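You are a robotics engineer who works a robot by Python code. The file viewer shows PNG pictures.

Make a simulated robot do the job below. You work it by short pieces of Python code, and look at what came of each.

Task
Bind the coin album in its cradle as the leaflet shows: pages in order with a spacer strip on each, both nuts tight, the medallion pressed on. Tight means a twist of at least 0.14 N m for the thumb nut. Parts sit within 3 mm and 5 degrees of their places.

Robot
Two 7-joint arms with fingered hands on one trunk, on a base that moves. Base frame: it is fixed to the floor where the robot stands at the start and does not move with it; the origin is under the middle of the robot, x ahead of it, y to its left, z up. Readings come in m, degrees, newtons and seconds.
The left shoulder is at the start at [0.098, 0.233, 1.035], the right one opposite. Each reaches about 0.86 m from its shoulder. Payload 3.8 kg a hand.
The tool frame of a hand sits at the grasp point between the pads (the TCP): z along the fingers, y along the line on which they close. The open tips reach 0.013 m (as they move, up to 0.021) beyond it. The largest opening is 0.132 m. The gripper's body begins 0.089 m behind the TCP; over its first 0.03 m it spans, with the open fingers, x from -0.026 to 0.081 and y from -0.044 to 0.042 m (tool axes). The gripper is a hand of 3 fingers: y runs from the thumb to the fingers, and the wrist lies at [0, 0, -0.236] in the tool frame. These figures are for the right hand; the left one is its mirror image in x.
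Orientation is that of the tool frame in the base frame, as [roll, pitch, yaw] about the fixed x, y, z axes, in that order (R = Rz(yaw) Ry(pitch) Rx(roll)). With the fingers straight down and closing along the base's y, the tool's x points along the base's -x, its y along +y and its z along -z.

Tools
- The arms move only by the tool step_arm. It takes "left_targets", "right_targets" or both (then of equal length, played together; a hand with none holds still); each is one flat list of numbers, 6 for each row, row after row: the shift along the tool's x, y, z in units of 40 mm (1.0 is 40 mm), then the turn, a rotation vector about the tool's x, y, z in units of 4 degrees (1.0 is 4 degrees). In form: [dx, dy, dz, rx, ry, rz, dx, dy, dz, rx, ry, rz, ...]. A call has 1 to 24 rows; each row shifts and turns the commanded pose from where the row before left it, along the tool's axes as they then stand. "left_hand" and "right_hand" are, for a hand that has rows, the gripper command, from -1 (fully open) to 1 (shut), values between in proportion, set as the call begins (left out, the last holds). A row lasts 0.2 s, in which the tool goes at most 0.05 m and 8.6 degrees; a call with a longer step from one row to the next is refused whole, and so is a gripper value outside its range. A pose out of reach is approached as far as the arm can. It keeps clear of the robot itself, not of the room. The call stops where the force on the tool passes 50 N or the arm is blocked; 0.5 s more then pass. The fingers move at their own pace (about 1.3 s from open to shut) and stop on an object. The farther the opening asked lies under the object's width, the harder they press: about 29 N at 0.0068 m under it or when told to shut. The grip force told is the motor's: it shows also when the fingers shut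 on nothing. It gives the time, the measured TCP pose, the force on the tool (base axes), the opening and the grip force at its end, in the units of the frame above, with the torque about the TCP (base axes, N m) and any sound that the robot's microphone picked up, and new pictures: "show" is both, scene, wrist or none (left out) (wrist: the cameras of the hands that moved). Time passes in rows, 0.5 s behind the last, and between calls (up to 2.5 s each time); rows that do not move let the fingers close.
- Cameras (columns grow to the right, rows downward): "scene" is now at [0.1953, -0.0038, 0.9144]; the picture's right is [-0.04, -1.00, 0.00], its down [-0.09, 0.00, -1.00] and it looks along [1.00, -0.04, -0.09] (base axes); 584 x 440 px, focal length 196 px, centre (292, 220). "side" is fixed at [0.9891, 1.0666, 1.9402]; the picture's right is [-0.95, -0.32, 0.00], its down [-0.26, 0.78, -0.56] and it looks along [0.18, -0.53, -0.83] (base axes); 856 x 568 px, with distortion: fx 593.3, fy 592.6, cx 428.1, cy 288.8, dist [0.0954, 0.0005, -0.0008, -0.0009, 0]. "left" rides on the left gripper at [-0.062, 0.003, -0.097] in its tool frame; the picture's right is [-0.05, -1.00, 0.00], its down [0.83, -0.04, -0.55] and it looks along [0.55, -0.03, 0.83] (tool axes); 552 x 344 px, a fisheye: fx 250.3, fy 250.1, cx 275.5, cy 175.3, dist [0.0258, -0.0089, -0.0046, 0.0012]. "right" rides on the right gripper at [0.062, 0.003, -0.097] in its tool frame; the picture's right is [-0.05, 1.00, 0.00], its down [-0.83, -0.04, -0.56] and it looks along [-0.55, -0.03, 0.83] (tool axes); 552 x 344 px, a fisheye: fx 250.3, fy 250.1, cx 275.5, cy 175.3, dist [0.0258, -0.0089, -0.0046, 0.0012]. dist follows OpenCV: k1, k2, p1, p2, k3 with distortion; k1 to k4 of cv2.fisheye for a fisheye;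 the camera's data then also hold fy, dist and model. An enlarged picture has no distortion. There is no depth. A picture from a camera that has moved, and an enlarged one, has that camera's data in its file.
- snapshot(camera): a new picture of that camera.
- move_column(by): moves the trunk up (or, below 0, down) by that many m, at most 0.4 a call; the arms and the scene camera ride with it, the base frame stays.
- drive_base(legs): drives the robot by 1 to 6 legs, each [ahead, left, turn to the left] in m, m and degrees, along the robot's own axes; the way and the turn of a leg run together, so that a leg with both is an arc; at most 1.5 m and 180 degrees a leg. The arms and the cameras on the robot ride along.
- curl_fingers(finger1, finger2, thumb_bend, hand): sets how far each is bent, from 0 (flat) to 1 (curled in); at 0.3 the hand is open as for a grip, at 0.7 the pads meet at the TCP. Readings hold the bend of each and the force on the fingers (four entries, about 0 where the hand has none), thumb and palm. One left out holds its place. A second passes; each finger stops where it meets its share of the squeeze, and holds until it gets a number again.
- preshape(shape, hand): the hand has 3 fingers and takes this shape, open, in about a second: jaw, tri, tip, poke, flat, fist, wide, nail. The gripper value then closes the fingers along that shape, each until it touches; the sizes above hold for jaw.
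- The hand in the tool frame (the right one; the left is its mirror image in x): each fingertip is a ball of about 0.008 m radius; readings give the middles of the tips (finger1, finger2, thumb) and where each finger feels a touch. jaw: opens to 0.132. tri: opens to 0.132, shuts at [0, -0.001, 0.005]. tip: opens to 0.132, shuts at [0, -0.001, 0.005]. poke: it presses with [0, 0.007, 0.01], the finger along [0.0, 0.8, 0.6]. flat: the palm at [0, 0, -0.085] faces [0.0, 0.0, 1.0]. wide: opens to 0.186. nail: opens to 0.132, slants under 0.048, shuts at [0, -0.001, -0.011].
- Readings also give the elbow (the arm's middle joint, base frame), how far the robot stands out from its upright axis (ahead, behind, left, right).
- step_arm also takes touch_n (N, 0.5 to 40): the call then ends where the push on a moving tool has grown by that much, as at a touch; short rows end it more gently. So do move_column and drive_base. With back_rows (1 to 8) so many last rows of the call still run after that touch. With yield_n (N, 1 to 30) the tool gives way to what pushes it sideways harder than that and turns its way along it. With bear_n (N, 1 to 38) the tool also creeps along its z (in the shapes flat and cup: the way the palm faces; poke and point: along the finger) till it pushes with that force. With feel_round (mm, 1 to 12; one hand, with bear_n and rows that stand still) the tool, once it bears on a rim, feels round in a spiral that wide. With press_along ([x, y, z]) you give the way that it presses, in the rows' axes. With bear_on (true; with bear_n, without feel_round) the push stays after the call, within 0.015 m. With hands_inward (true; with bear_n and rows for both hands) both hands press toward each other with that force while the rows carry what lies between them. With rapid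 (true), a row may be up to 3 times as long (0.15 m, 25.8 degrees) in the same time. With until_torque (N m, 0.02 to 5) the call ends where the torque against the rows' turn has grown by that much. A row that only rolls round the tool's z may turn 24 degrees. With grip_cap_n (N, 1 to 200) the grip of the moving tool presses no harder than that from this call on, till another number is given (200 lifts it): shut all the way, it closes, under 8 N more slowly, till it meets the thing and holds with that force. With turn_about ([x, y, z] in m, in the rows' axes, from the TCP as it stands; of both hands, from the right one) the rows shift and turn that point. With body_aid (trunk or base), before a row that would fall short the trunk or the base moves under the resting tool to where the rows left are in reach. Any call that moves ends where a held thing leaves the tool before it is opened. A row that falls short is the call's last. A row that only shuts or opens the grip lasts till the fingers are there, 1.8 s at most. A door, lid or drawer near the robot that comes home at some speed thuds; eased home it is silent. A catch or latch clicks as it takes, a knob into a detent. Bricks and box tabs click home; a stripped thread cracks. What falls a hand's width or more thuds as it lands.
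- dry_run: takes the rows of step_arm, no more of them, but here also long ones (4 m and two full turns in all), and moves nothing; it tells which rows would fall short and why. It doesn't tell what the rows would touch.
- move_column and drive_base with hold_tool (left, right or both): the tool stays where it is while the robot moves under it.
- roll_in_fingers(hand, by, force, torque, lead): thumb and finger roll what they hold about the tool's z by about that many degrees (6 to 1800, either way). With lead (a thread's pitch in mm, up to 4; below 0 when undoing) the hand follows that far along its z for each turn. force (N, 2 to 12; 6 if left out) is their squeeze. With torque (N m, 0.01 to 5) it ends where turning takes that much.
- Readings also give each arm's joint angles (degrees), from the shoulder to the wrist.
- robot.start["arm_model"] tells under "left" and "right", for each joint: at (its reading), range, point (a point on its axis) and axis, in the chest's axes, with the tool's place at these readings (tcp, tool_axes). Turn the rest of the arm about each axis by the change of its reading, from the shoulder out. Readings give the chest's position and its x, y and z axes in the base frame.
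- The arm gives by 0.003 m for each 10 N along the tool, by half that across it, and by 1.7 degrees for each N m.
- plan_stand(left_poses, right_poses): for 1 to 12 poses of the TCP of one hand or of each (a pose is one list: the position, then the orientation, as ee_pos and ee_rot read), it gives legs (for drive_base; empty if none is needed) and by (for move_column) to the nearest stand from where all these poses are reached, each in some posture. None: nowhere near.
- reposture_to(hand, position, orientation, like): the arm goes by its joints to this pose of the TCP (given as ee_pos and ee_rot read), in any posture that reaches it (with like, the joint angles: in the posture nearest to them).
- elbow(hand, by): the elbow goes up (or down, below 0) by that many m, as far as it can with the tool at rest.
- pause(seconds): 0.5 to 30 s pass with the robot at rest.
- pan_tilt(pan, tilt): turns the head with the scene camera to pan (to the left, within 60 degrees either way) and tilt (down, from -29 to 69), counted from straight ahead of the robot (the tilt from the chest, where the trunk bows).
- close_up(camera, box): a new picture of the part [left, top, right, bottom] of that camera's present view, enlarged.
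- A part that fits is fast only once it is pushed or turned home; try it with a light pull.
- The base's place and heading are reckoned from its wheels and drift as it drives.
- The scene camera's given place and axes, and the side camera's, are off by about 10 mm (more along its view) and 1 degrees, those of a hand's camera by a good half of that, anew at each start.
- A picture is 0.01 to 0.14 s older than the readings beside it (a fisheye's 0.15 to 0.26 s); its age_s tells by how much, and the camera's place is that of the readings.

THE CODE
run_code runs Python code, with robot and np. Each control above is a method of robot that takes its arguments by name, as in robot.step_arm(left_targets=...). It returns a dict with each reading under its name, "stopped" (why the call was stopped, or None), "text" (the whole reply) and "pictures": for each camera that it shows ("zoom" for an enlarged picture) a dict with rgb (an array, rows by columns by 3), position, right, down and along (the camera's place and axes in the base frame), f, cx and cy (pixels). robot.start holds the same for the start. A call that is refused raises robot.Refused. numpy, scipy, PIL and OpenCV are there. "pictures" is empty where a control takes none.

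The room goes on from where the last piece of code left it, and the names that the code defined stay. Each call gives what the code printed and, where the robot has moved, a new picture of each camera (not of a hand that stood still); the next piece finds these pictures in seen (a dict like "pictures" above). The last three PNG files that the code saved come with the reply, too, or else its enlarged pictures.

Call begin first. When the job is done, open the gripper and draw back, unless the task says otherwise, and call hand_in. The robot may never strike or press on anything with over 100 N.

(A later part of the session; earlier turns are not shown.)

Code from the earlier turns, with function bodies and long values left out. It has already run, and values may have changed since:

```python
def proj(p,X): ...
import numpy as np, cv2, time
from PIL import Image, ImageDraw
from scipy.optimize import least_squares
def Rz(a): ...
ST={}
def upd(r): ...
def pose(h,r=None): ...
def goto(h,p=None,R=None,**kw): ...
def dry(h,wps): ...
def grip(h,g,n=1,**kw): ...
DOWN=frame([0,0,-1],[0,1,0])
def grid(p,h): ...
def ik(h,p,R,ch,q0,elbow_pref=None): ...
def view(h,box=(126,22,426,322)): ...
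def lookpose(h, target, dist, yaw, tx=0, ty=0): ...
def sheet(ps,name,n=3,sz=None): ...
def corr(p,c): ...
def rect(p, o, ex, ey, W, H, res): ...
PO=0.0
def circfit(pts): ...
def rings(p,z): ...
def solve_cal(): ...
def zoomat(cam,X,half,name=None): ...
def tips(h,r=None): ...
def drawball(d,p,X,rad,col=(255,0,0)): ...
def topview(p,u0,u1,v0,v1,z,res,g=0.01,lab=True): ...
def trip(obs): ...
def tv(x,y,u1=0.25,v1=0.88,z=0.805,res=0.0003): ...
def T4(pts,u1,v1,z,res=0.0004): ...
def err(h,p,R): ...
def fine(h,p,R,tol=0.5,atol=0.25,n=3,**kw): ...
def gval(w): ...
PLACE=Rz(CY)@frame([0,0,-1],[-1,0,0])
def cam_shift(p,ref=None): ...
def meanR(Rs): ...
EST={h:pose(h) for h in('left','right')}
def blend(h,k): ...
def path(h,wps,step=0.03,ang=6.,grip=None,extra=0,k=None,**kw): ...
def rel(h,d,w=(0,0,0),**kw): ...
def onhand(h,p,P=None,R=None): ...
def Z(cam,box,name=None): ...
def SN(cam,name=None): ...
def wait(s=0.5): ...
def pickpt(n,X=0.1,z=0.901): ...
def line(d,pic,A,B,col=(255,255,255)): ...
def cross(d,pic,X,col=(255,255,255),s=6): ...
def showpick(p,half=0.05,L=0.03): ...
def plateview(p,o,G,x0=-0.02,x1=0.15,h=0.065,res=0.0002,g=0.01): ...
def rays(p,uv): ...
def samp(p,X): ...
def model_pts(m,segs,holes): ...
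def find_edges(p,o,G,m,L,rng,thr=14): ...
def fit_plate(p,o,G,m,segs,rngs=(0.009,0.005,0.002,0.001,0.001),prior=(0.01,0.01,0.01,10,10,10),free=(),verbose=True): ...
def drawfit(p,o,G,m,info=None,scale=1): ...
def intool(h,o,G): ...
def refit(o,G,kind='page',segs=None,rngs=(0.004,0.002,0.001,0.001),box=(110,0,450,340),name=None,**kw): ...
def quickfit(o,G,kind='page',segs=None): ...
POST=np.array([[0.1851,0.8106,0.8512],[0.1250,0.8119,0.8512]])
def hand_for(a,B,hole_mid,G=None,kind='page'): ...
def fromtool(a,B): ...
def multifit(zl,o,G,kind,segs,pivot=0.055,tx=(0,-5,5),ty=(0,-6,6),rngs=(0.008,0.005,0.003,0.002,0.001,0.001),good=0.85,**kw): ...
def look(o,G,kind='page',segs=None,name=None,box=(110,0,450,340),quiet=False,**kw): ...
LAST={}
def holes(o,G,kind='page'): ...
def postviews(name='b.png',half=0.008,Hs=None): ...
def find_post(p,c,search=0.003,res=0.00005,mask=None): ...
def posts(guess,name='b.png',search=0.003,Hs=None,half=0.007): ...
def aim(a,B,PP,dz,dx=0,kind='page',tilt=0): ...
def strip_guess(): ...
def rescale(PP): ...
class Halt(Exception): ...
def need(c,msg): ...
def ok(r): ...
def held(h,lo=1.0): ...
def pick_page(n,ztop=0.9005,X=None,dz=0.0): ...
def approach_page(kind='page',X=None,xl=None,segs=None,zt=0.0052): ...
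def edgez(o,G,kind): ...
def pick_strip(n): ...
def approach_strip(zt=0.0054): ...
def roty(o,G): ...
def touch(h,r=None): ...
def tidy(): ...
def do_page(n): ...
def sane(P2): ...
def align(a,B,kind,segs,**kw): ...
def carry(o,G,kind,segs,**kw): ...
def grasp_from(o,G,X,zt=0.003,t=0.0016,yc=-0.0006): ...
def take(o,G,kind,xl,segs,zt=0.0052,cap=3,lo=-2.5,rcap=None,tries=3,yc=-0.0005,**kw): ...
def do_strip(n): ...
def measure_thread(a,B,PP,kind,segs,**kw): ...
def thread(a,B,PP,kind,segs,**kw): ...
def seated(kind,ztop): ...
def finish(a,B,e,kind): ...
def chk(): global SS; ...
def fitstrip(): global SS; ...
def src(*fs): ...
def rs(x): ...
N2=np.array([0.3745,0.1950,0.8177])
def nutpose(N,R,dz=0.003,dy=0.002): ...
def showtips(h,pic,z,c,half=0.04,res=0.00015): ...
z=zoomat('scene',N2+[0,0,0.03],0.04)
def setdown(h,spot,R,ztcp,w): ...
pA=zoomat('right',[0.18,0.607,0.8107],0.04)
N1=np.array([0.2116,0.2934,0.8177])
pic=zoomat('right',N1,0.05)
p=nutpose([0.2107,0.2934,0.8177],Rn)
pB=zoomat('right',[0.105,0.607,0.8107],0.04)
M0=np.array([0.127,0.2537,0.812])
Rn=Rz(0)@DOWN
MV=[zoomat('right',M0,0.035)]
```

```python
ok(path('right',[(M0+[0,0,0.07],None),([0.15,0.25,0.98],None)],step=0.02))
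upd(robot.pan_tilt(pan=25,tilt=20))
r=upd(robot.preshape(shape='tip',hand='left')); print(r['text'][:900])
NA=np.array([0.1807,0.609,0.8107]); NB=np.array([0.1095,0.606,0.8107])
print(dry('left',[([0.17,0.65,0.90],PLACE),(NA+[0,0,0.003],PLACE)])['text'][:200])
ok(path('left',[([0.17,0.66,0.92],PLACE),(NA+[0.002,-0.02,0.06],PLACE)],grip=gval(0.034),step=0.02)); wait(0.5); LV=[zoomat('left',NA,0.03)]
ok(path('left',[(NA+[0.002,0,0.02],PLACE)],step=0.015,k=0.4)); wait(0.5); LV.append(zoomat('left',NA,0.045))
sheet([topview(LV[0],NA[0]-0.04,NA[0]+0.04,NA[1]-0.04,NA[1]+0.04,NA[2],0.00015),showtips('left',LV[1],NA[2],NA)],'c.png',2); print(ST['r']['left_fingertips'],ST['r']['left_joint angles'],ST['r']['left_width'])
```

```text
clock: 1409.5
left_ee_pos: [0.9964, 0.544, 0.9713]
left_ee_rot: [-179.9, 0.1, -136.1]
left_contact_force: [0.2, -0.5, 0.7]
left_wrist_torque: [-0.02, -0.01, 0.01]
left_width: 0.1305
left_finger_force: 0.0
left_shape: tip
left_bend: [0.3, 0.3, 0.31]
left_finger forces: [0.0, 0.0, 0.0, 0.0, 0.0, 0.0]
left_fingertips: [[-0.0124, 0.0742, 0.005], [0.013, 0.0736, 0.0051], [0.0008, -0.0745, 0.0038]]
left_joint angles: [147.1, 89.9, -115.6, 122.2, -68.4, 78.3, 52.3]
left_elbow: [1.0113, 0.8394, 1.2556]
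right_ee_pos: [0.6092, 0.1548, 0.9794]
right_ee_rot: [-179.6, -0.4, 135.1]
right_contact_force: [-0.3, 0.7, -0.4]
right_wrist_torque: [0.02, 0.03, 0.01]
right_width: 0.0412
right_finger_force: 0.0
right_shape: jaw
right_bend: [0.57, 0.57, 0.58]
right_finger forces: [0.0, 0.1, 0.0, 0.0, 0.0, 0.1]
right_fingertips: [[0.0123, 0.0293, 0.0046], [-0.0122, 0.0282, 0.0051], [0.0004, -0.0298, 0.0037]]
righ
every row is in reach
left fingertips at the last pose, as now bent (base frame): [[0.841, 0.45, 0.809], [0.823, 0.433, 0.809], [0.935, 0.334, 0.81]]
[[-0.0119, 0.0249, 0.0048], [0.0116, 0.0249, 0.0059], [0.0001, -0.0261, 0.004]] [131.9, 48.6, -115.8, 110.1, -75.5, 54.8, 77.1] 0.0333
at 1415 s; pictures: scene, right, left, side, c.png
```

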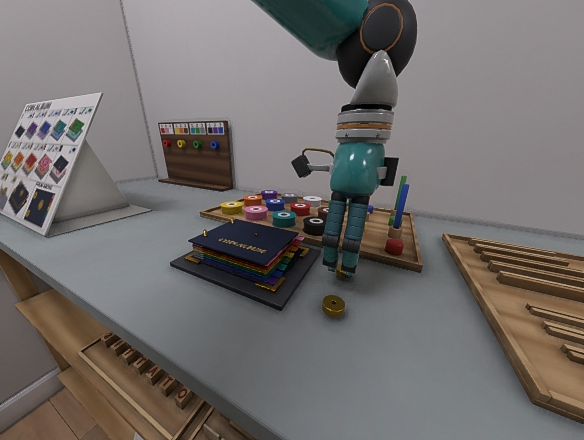

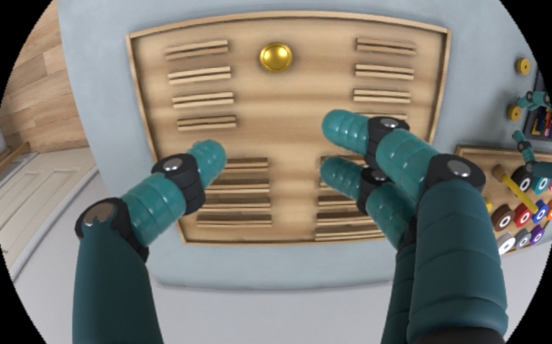

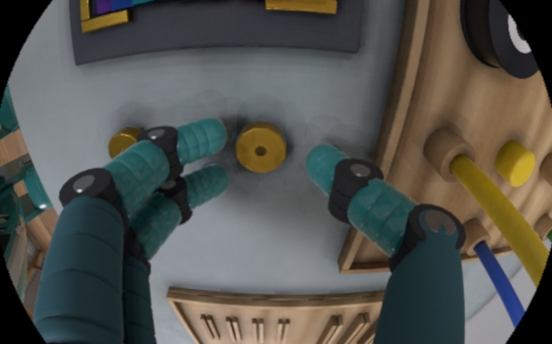

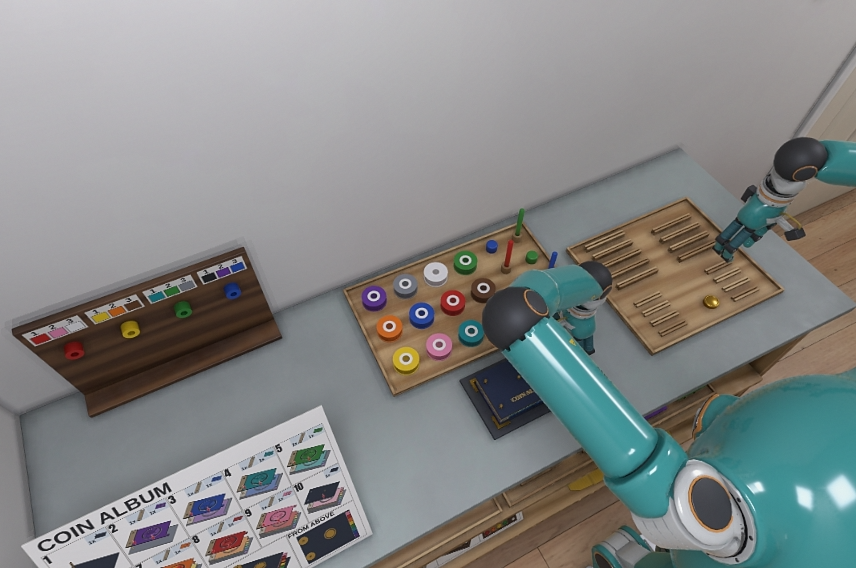

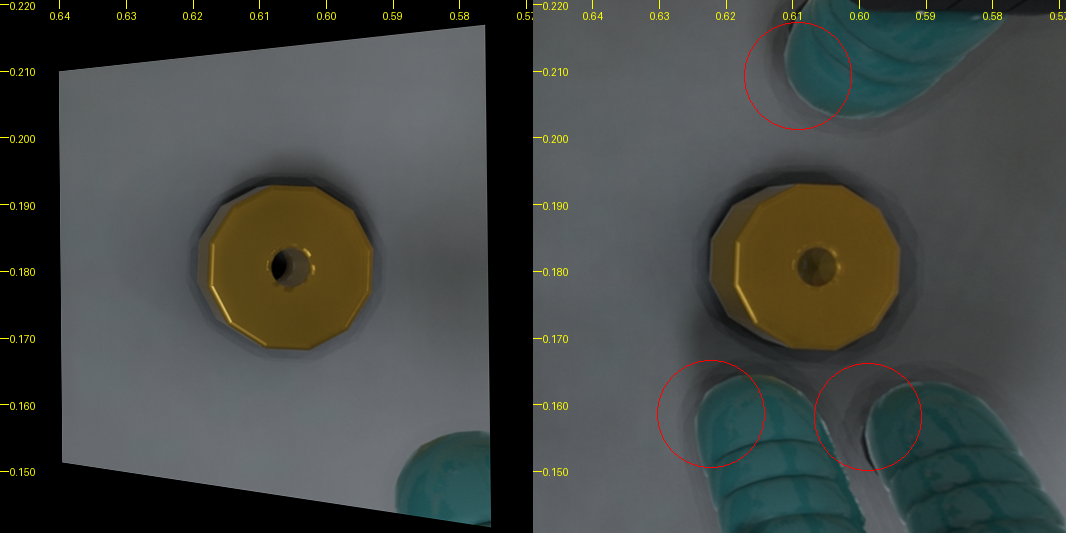

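```python
from scipy.ndimage import map_coordinates
def samp(p,X,sig=0.8):
    im=p.get('_bl')
    if im is None: im=p['_bl']=cv2.GaussianBlur(p['rgb'].astype(np.float32),(0,0),sig)
    uv=proj(p,X.reshape(-1,3)); return np.stack([map_coordinates(im[...,k],[uv[:,1]-PO,uv[:,0]-PO],order=1,mode='nearest') for k in range(3)],1).reshape(*X.shape[:-1],3)
def ring_edges(p,c,E,r0,rng,ths,poly=None):
    s=np.linspace(-rng,rng,41); out=[]
    for th in ths:
        rr=r0 if poly is None else r0/np.cos((th-poly+np.pi/12)%(np.pi/6)-np.pi/12)
        d=E[:,0]*np.cos(th)+E[:,1]*np.sin(th); X=c+(rr+s)[:,None]*d; g=np.linalg.norm(np.gradient(samp(p,X),axis=0),axis=1); k=1+np.argmax(g[1:-1])
        if k<3 or k>37: continue
        w=g[k-2:k+3]**2; out.append(c+(rr+(w*s[k-2:k+3]).sum()/w.sum())*d)
    return np.array(out)
NUT=dict(a=0.012,h=0.0029)
def fit_nut(pics,c,E=None,free=False,freez=True,draw='a.png',rngs=(0.003,0.0015,0.0008,0.0005),zs=0.003):
    E=np.eye(3) if E is None else E; c0=np.array(c,float); x=np.r_[0,0,0,0,NUT['a'],NUT['h']]; ths=np.linspace(0,2*np.pi,96,endpoint=False)
    for it,rng in enumerate(rngs):
        c=c0+E@x[:3]; obs=[]
        for p in pics:
            X=ring_edges(p,c,E,x[4]*(1.012 if it<2 else 1),rng,ths,None if it<2 else x[3]); obs.append((p,X,0))
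            X=ring_edges(p,c,E,x[5],min(rng,0.0015),ths[::2]); obs.append((p,X,1))
        def res(x):
            c=c0+E@x[:3]; out=[]
            for p,X,k in obs:
                o=E.T@(p['position']-c); d=(X-p['position'])@E; q=o+d*(-o[2]/d[:,2])[:,None]; r=np.hypot(q[:,0],q[:,1]); th=np.arctan2(q[:,1],q[:,0])
                out.append(r-x[5] if k else (r-x[4]*1.012 if it<1 else r*np.cos((th-x[3]+np.pi/12)%(np.pi/6)-np.pi/12)-x[4]))
            return np.r_[np.concatenate(out)/0.00012,x[2]/(zs if freez else 1e-5),(x[4:]-[NUT['a'],NUT['h']])/(0.002 if free else 1e-6)]
        sols=[least_squares(res,np.r_[x[:3],ph,x[4:]],loss='cauchy',f_scale=max(1,rng/0.0006),x_scale=[1e-3,1e-3,1e-3,0.1,1e-3,1e-3]) for ph in ([x[3]] if it!=1 else np.radians([0,7.5,15,22.5]))]
        x=min(sols,key=lambda s:s.cost).x
    c=c0+E@x[:3]; e=res(x)[:-3]; n=int((np.abs(e)<1.5).sum())
    if draw:
        ims=[]
        for p in pics:
            im=Image.fromarray(p['rgb']); d=ImageDraw.Draw(im); a=x[3]+np.pi/12+np.arange(13)*np.pi/6
            d.line([tuple(v) for v in proj(p,c+x[4]/np.cos(np.pi/12)*(np.outer(np.cos(a),E[:,0])+np.outer(np.sin(a),E[:,1])))],fill=(255,0,0))
            d.line([tuple(v) for v in proj(p,c+x[5]*(np.outer(np.cos(ths),E[:,0])+np.outer(np.sin(ths),E[:,1])))],fill=(255,0,0)); ims.append(im)
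        LAST['nutims']=ims
        if draw is not True: sheet(ims,draw,2)
    print('  nut fit',n,'/',len(e),np.round(c,4),'phase %.1f'%(np.degrees(x[3])%30),np.round(x[4:]*1000,2)); LAST['nutn']=n/len(pics); LAST['phase']=np.degrees(x[3])%30
    return c
c=fit_nut(LV,[0.1807,0.606,0.8107],free=True)
for p in LV: fit_nut([p],c,draw=None)
```

```text
nut fit 234 / 255 [0.1805 0.6047 0.8075] phase 27.9 [12.64  3.01]
  nut fit 103 / 143 [0.1808 0.6061 0.8132] phase 27.6 [12.   2.9]
  nut fit 138 / 142 [0.1809 0.608  0.8137] phase 27.5 [12.   2.9]
at 1415 s; pictures: a.png
```

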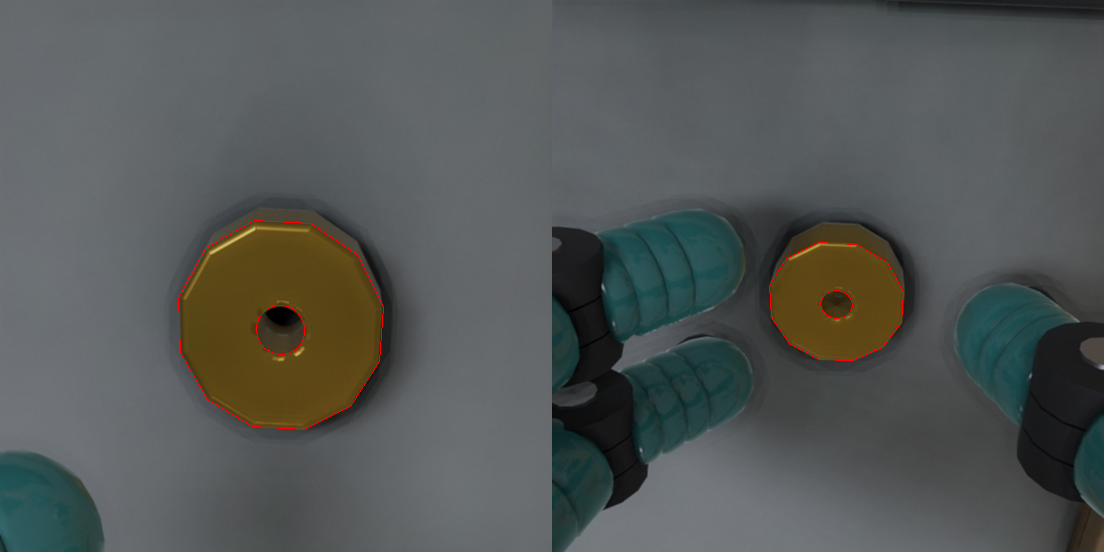

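```python
def nut_in_tool(guess_tool=None,c=None,h='left',draw='a.png',half=0.03):
    P,R=EST[h]
    if c is None: c=P+R@np.array(guess_tool)
    pic=zoomat(h,c,half); P,R=pose(h); c=fit_nut([pic],c,E=R@np.diag([1.,-1,-1]),draw=draw,zs=0.006); t=R.T@(c-P); print('  nut in tool',np.round(t*1000,2)); LAST['nutpic']=pic
    return t,c
NT=np.array([0,0.0023,0.002])
def centre_on(c,R,h='left',NT=NT,above=0.012):
    for i,up in enumerate((above,above,0.0)):
        t,c=nut_in_tool(c=c,h=h); need(LAST['nutn']>70,'nut fit')
        d=EST[h][1]@(t-NT)+[0,0,up]
        if i==1 and np.linalg.norm(d[:2])<0.0005: continue
        if i>0: d[:2]*=0.7
        ok(goto(h,EST[h][0]+d,R,step=0.004,k=0,touch_n=2.5)); wait(0.5)
    return nut_in_tool(c=c,h=h)
t,c=centre_on(np.array([0.1809,0.608,0.8135]),PLACE); touch('left'); print(pose('left'))
z0=zoomat('scene',c,0.03)
sheet([LAST['nutims'][0],z0],'c.png',2)
```

```text
nut fit 129 / 142 [0.1809 0.608  0.8136] phase 28.5 [12.   2.9]
  nut in tool [ 1.93  2.26 18.36]
  nut fit 124 / 141 [0.1817 0.6083 0.8146] phase 28.6 [12.   2.9]
  nut in tool [-0.44  1.56 11.2 ]
  nut fit 124 / 141 [0.1819 0.6084 0.8146] phase 28.6 [12.   2.9]
  nut in tool [-1.04  0.15 14.05]
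  nut fit 123 / 142 [0.1806 0.61   0.814 ] phase 28.7 [12.   2.9]
  nut in tool [-3.57  5.83  2.52]
  left w 0.0333 ff 0.0 0.1 0.0 touch None F [ 0.6  0.4 -0.6] 
(array([0.1864, 0.6063, 0.8165]), array([[-0.0192, -0.9998,  0.0017],
       [-0.9998,  0.0192, -0.    ],
       [ 0.    , -0.0017, -1.    ]]))
at 1418 s; pictures: scene, left, side, a.png, c.png
```

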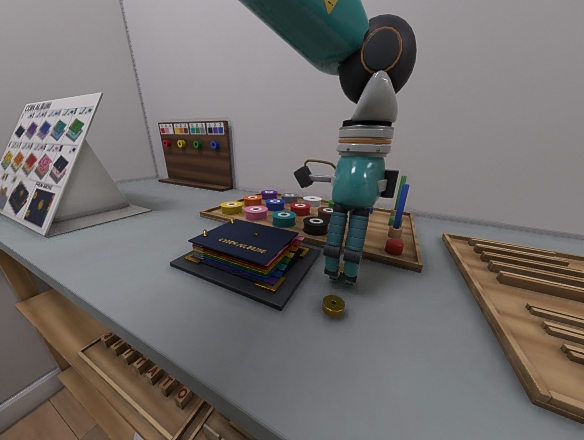

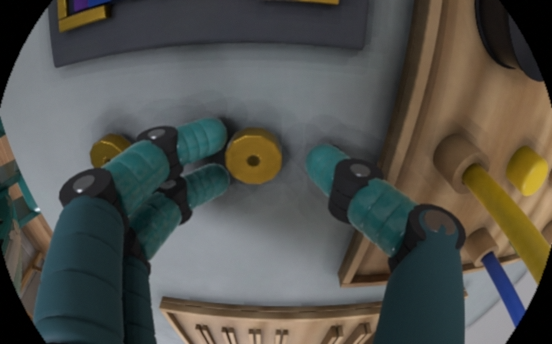

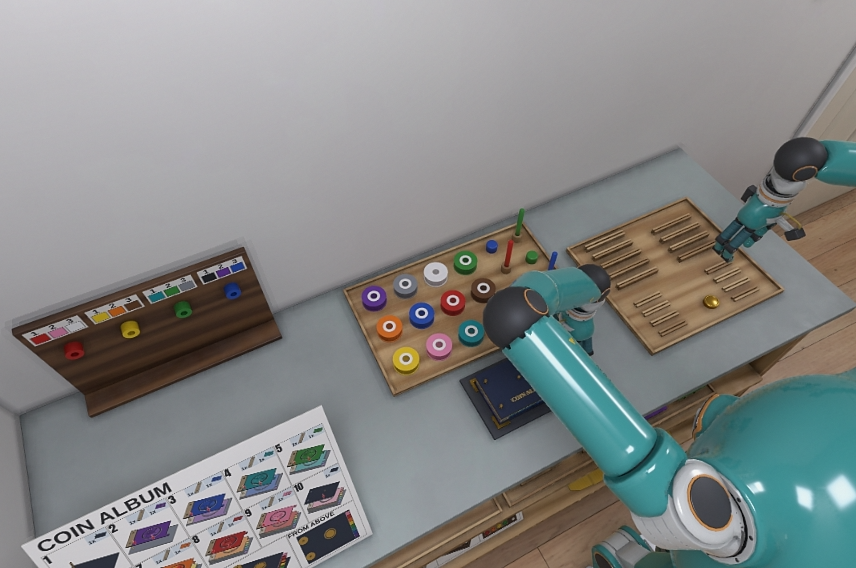

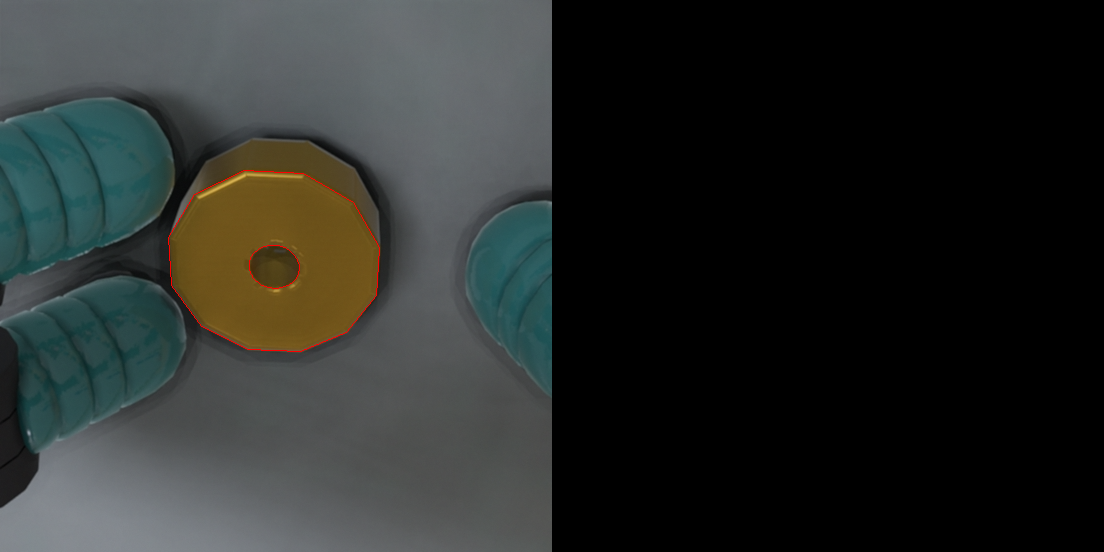

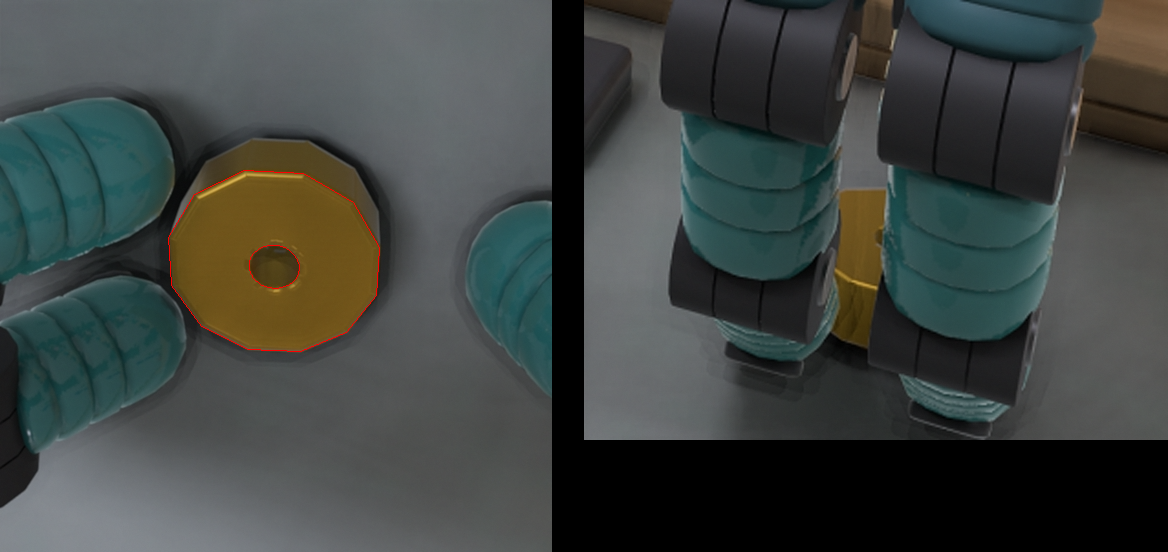

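```python
def servo_nut(c,NT=NT,h='left',tol=0.0007,tolz=0.0008,n=6,g=0.65):
    for i in range(n+1):
        t,c=nut_in_tool(c=c,h=h,draw=True); need(LAST['nutn']>60,'nut fit'); e=t-NT
        if (np.linalg.norm(e[:2])<tol and abs(e[2])<tolz) or i==n: break
        ok(goto(h,EST[h][0]+g*(EST[h][1]@e),None,step=0.004,k=0)); wait(0.5); print('   est-pose',np.round((EST[h][0]-pose(h)[0])*1000,1))
    return t,c
t,c=servo_nut(c); touch('left')
```

```text
nut fit 125 / 142 [0.1806 0.61   0.814 ] phase 28.8 [12.   2.9]
  nut in tool [-3.58  5.82  2.52]
   est-pose [-0.1  2.7  0.3]
  nut fit 126 / 142 [0.1812 0.6096 0.8136] phase 28.6 [12.   2.9]
  nut in tool [-1.44  1.54  3.37]
   est-pose [-0.3  1.6 -0.3]
  nut fit 135 / 142 [0.1808 0.6101 0.8138] phase 28.6 [12.   2.9]
  nut in tool [0.08 2.75 2.98]
   est-pose [-1.5  1.4  0.5]
  nut fit 129 / 141 [0.1805 0.6102 0.8143] phase 28.8 [12.   2.9]
  nut in tool [0.23 3.82 1.  ]
   est-pose [-0.4  0.6 -0.2]
  nut fit 136 / 142 [0.1808 0.6095 0.8137] phase 28.7 [12.   2.9]
  nut in tool [1.58 1.38 2.98]
   est-pose [-0.1  0.   2. ]
  nut fit 132 / 142 [0.181  0.6094 0.8142] phase 28.7 [12.   2.9]
  nut in tool [ 1.16  1.56 -0.37]
   est-pose [-0.3  1.6  0.9]
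  nut fit 129 / 142 [0.1811 0.6095 0.8137] phase 28.3 [12.   2.9]
  nut in tool [-1.32  2.17  2.78]
  left w 0.0333 ff 0.1 0.0 0.0 touch None F [-0.6 -0.4  0.4]
at 1425 s; pictures: scene, left, side, 2201_zoom.png, 2205_zoom.png, 2209_zoom.png
```

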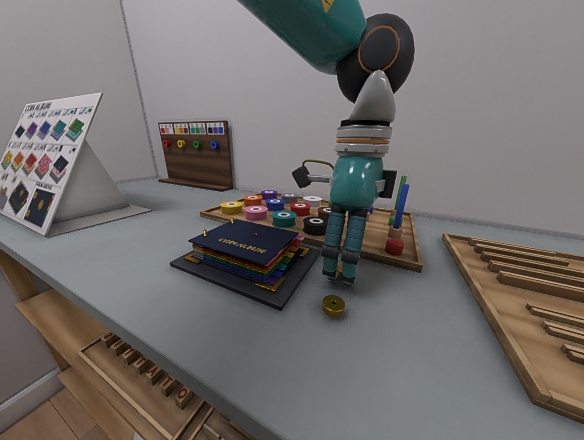

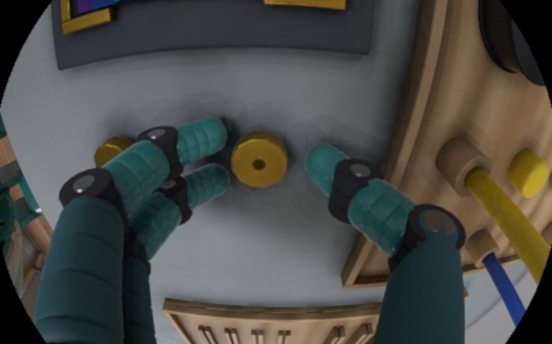

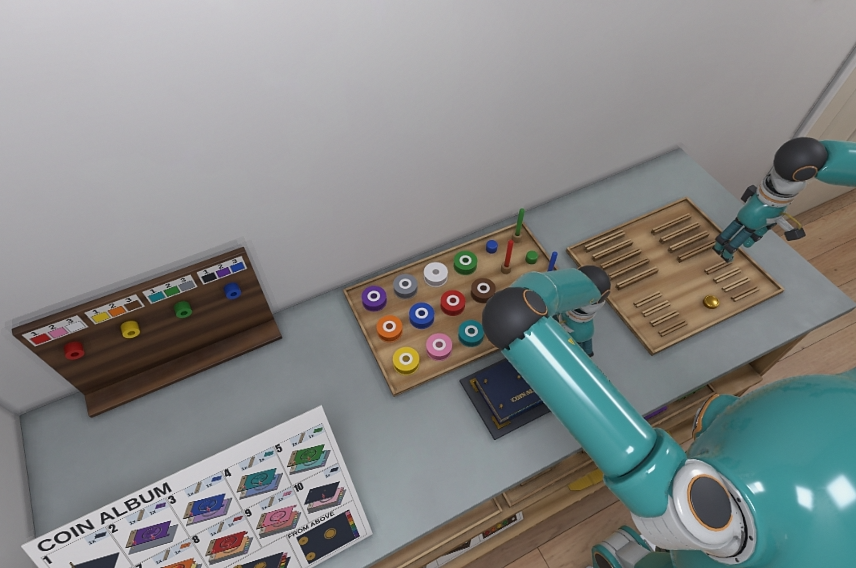

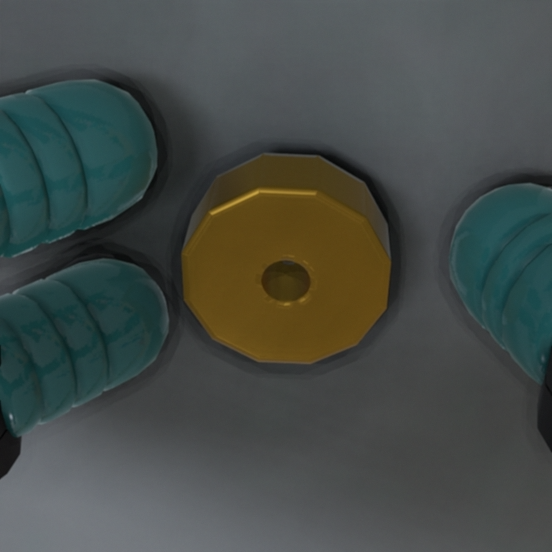

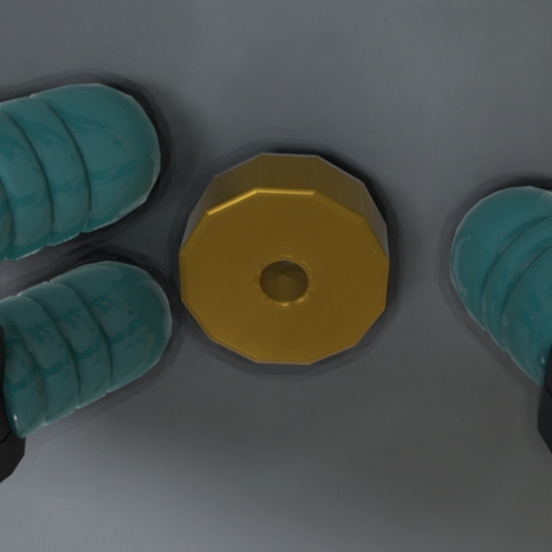

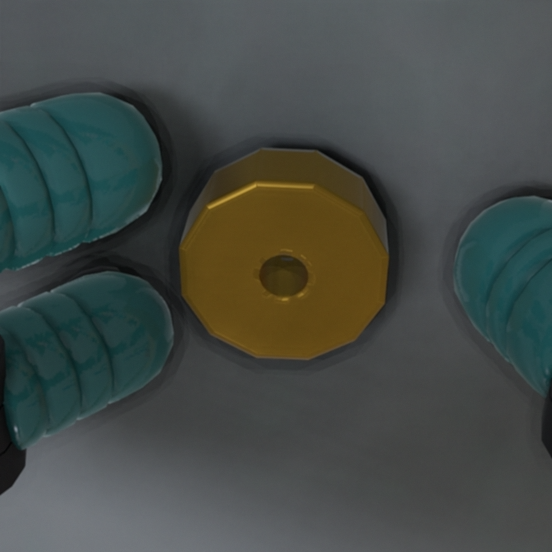

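```python
ok(rel('left',[0,0.0004,-0.001],k=0)); wait(0.5); t,c=nut_in_tool(c=c,draw=True)
grip('left',1,2,grip_cap_n=6); touch('left'); wait(0.5); t,c=nut_in_tool(c=c,draw=True); i1=LAST['nutims'][0]; print(ST['r']['left_fingertips'],pose('left')[0],ST['r']['left_joint angles'])
r=upd(robot.roll_in_fingers(hand='left',by=50,force=6)); print(r['text'][:1200]); wait(0.5)
t,c=nut_in_tool(c=c,draw=True); sheet([i1,LAST['nutims'][0]],'c.png',2); print(pose('left'))
```

```text
nut fit 130 / 142 [0.181  0.6099 0.8137] phase 28.6 [12.   2.9]
  nut in tool [-0.67  0.93  2.68]
  left w 0.0168 ff 1.8 3.8 5.7 touch [[-6.6, 11.3, 4.5], [9.8, 10.7, 5.3], [0.8, -10.5, 4.3]] F [0.5 0.9 1. ] 
  nut fit 114 / 125 [0.1825 0.6099 0.8134] phase 1.3 [12.   2.9]
  nut in tool [-0.78 -0.57  2.91]
[[-0.0126, 0.0161, 0.0044], [0.0121, 0.0165, 0.0062], [-0.0001, -0.0175, 0.0045]] [0.1819 0.6091 0.8163] [130.2, 47.5, -116.2, 109.5, -77.3, 53.6, 78.0]
clock: 1433.9
left_ee_pos: [0.8846, 0.3872, 0.8164]
left_ee_rot: [180.0, -0.1, 173.8]
left_contact_force: [-0.5, 0.1, -0.7]
left_mean force: [0.03, 0.0, 0.66]
left_wrist_torque: [-0.02, -0.01, -0.02]
left_width: 0.0242
left_finger_force: 0.1
left_shape: tip
left_bend: [0.63, 0.63, 0.63]
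left_finger forces: [0.0, 0.0, 0.0, 0.0, 0.0, 0.0]
left_fingertips: [[-0.0119, 0.0199, 0.0054], [0.0125, 0.0201, 0.0048], [-0.0002, -0.0216, 0.0054]]
left_joint angles: [119.5, 51.2, -101.8, 109.7, -84.6, 65.0, 29.8]
left_elbow: [1.0224, 0.621, 1.1781]
right_ee_pos: [0.6091, 0.1547, 0.9794]
right_ee_rot: [-179.7, -0.3, 135.1]
right_contact_force: [0.1, 0.1, 0.0]
right_mean force: [-0.11, -0.04, -0.07]
right_wrist_torque: [0.02, 0.02, 0.04]
right_width: 0.0412
right_finger_force: 0.0
right_shape: jaw
right_bend: [0.57, 0.57, 0.58]
right_finger forces: [0.1, 0.1, 0.0, 0.0, 0.0, 0.0]
right_fingertips: [[0.0123, 0.0293, 0.0046], [-0.0122, 0.0282, 0.0051], [0.0004, -0.0298, 0.0037]]
right_joint angles: [102.1, 89.5, -60.0, 120.7, 106.8, -96.1, -32.7]
right_elbow: [0.3192, 0.1208, 1.1792]
trunk travel left (down, up): [-0.401, 0.08]
robot x, y, heading: [0.5096, 0.6497, -44.9]
stands out: [0.521, 0.28, 0.
  nut fit 121 / 134 [0.1821 0.6107 0.8136] phase 21.6 [12.   2.9]
  nut in tool [-0.89  0.92  2.79]
(array([0.182 , 0.6094, 0.8164]), array([[-0.7793, -0.6266, -0.0014],
       [-0.6266,  0.7793, -0.0011],
       [ 0.0017,  0.    , -1.    ]]))
at 1434 s; pictures: scene, left, side, c.png
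```

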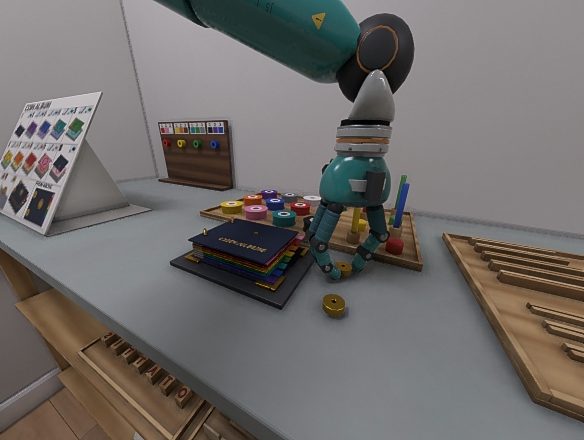

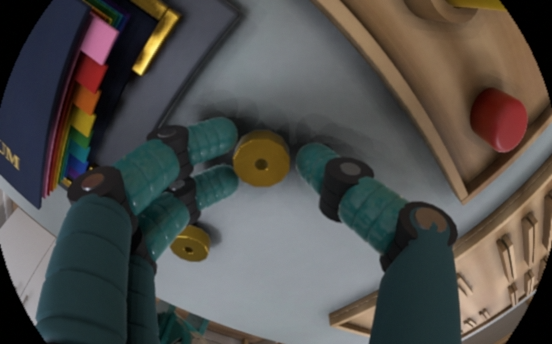

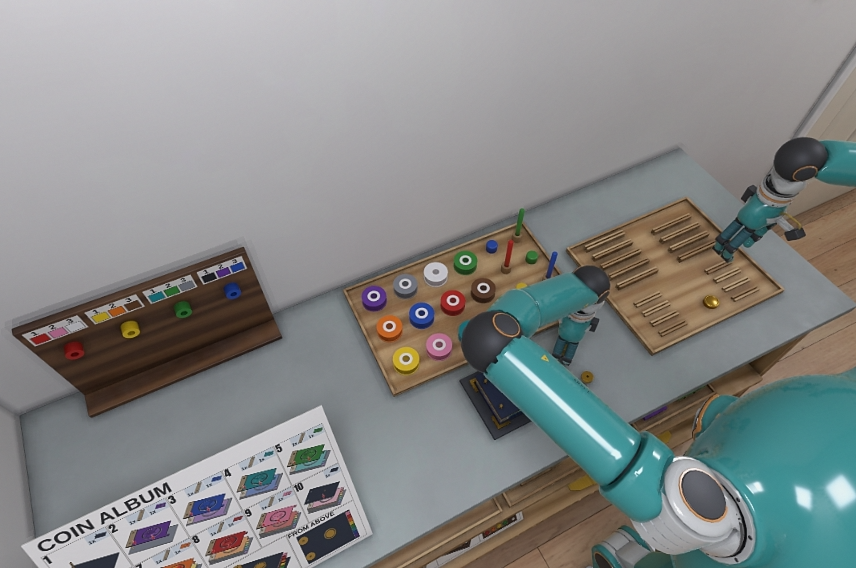

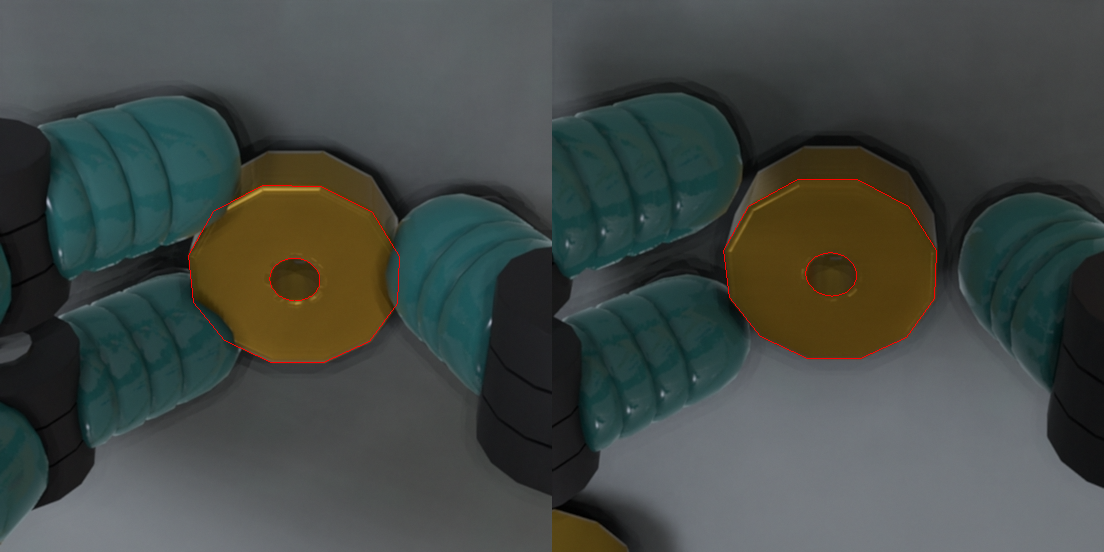

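```python
print(r['text'][-500:])
EST['left']=pose('left'); Rl=Rz(38.8)@DOWN
ok(goto('left',EST['left'][0]+[0,0,-0.0006],Rl,k=0)); wait(0.5); t,c=nut_in_tool(c=c,draw=True)
grip('left',1,2,grip_cap_n=7); touch('left'); need(held('left',3),'no grip'); wait(0.5); t,c=nut_in_tool(c=c,draw=True)
ok(rel('left',[0,0,0.03],step=0.008)); wait(0.5); t,c=nut_in_tool(t,draw=True); touch('left')
z0=zoomat('scene',c,0.035)
for yaw in (88.75,150,178.75):
    print(yaw,dry('left',[([0.18,0.66,0.92],None),(POST[0]+[0,0,0.05],Rz(yaw)@DOWN),(POST[0]+[0,0,0.015],None),(None,Rz(yaw-120)@DOWN),(None,Rz(yaw-240)@DOWN)] if False else [([0.18,0.66,0.92],Rl),(POST[0]+[0,0,0.05],Rz(yaw)@DOWN),(POST[0]+[0,0,0.015],Rz(yaw)@DOWN),(POST[0]+[0,0,0.015],Rz(yaw-130)@DOWN),(POST[0]+[0,0,0.015],Rz(yaw-260)@DOWN)])['text'][:200])
sheet([LAST['nutims'][0],z0],'c.png',2)
```

```text
0.0293, 0.0046], [-0.0122, 0.0282, 0.0051], [0.0004, -0.0298, 0.0037]]
right_joint angles: [102.1, 89.5, -60.0, 120.7, 106.8, -96.1, -32.7]
right_elbow: [0.3192, 0.1208, 1.1792]
trunk travel left (down, up): [-0.401, 0.08]
robot x, y, heading: [0.5096, 0.6497, -44.9]
stands out: [0.521, 0.28, 0.414, 0.578]
chest position: [0.5347, 0.6244, 1.1046]
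chest axes: [[0.6475, -0.6497, -0.3984], [0.7083, 0.7059, 0.0], [0.2812, -0.2822, 0.9172]]
head pan, tilt: [25.0, 20.1]
fingers rolled: 50.0
strokes: 1
  nut fit 117 / 137 [0.181  0.6099 0.813 ] phase 1.6 [12.   2.9]
  nut in tool [2.38 2.44 3.62]
  left w 0.0167 ff 2.0 2.9 4.6 touch [[-6.0, 12.1, 4.7], [8.9, 12.0, 4.8], [3.1, -9.8, 4.7]] F [0.4 0.6 0.3] 
  nut fit 103 / 131 [0.18   0.6098 0.8127] phase 0.8 [12.   2.9]
  nut in tool [3.19 2.95 3.81]
  nut fit 103 / 131 [0.1803 0.6098 0.8427] phase 30.0 [12.   2.9]
  nut in tool [2.43 2.38 2.06]
  left w 0.0166 ff 2.0 2.8 4.5 touch [[-6.3, 12.1, 4.3], [8.9, 11.5, 5.5], [1.2, -9.8, 4.6]] F [ 0.4 -0.1 -0.6] 
88.75 left hand would fall short: row 5 (row 5: joint 7 at its end (1 is at the shoulder); short by 0.0 m and 34.0 degrees; another posture of the arm reaches the last pose; with body_aid the robot looks fo
150 every row is in reach
left fingertips at the last pose, as now bent (base frame): [[1.025, 0.507, 0.862], [1.047, 0.515, 0.862], [1.022, 0.542, 0.863]]
178.75 every row is in reach
left fingertips at the last pose, as now bent (base frame): [[1.035, 0.508, 0.862], [1.05, 0.526, 0.862], [1.015, 0.537, 0.863]]
at 1438 s; pictures: scene, left, side, c.png
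```

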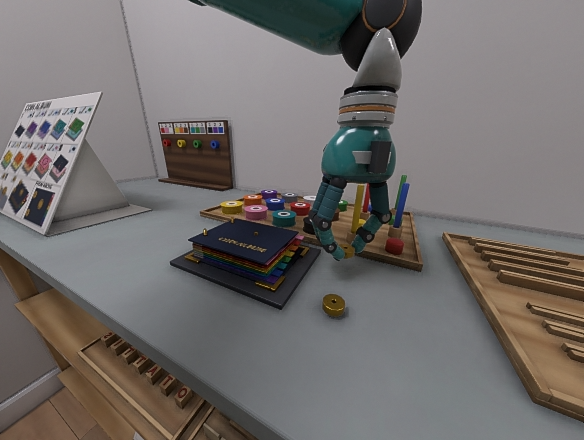

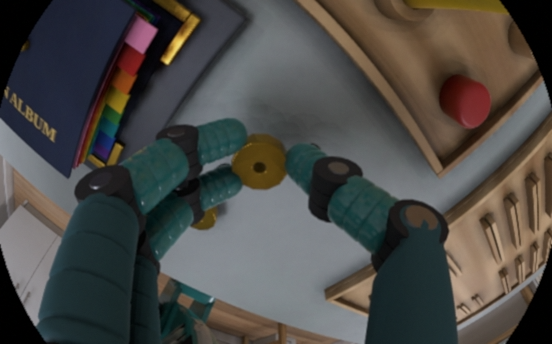

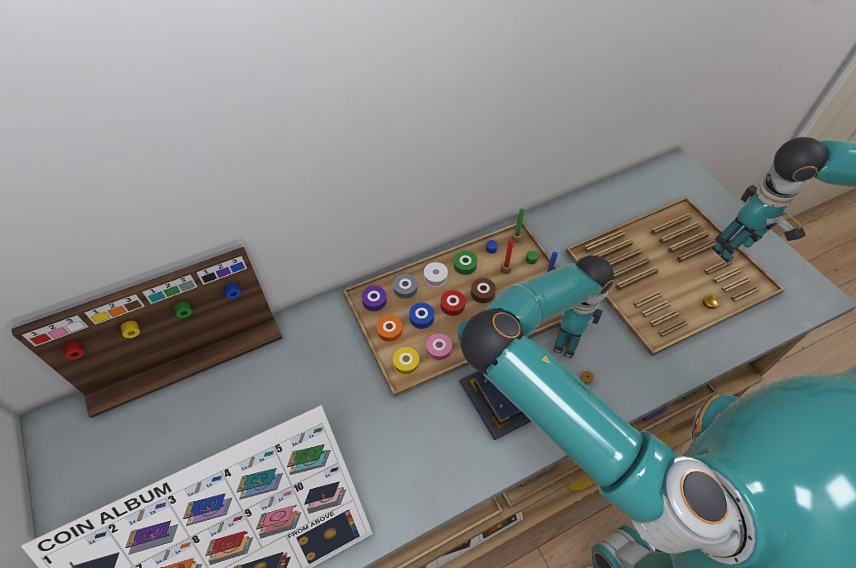

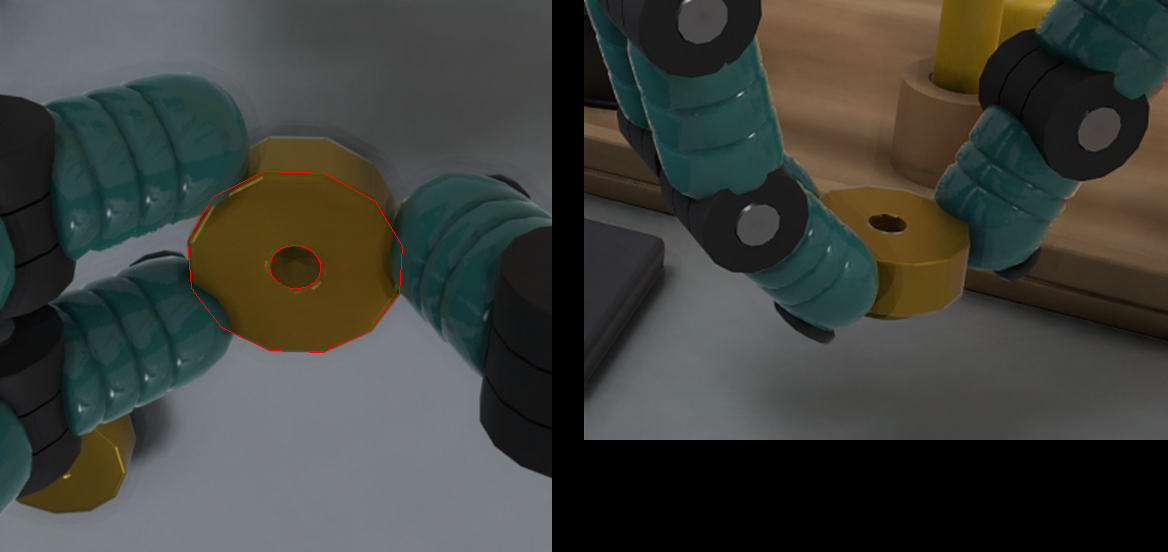

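```python
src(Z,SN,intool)
def nut_in_tool(guess_tool=None,c=None,h='left',draw=True,half=0.03):
    P,R=EST[h]
    if c is None: c=P+R@np.array(guess_tool)
    pic=zoomat(h,c,half); c=fit_nut([pic],c,E=R@np.diag([1.,-1,-1]),draw=draw,zs=0.006); t=R.T@(c-P); print('  nut in tool',np.round(t*1000,2)); LAST['nutpic']=pic
    return t,c
t,c=nut_in_tool(t)
R0=Rz(178.75)@DOWN
ok(path('left',[([0.18,0.63,0.91],Rl),([0.185,0.72,0.92],Rz(110)@DOWN),(POST[0]+[0,0,0.055],R0)],step=0.02,ang=6)); wait(0.5); blend('left',0.3); wait(0.5); blend('left',0.3); touch('left')
t,c=nut_in_tool(t); i1=LAST['nutims'][0]
PP=posts(POST,name='b.png'); print(ST['r']['left_joint angles'],EST['left'],pose('left'))
upd(robot.pan_tilt(pan=35,tilt=15)); z0=zoomat('scene',POST[0]+[0,0,0.02],0.05)
sheet([i1,z0],'c.png',2)
```

```text
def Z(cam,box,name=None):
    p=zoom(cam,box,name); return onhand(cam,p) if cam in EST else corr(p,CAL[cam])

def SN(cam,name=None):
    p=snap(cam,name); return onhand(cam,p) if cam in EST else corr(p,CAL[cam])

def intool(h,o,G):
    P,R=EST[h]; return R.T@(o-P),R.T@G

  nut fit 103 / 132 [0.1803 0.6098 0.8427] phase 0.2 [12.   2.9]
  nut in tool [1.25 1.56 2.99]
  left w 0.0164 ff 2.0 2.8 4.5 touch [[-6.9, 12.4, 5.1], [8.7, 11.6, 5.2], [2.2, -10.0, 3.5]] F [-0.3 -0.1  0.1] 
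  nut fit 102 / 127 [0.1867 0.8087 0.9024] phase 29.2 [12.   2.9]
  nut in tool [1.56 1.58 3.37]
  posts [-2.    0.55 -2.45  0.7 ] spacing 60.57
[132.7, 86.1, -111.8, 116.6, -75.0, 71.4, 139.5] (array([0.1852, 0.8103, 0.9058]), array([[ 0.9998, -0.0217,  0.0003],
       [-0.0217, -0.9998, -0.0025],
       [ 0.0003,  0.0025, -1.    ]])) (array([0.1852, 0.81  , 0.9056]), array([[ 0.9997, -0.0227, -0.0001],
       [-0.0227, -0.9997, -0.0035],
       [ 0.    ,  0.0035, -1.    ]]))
at 1447 s; pictures: scene, left, side, b.png, c.png
```

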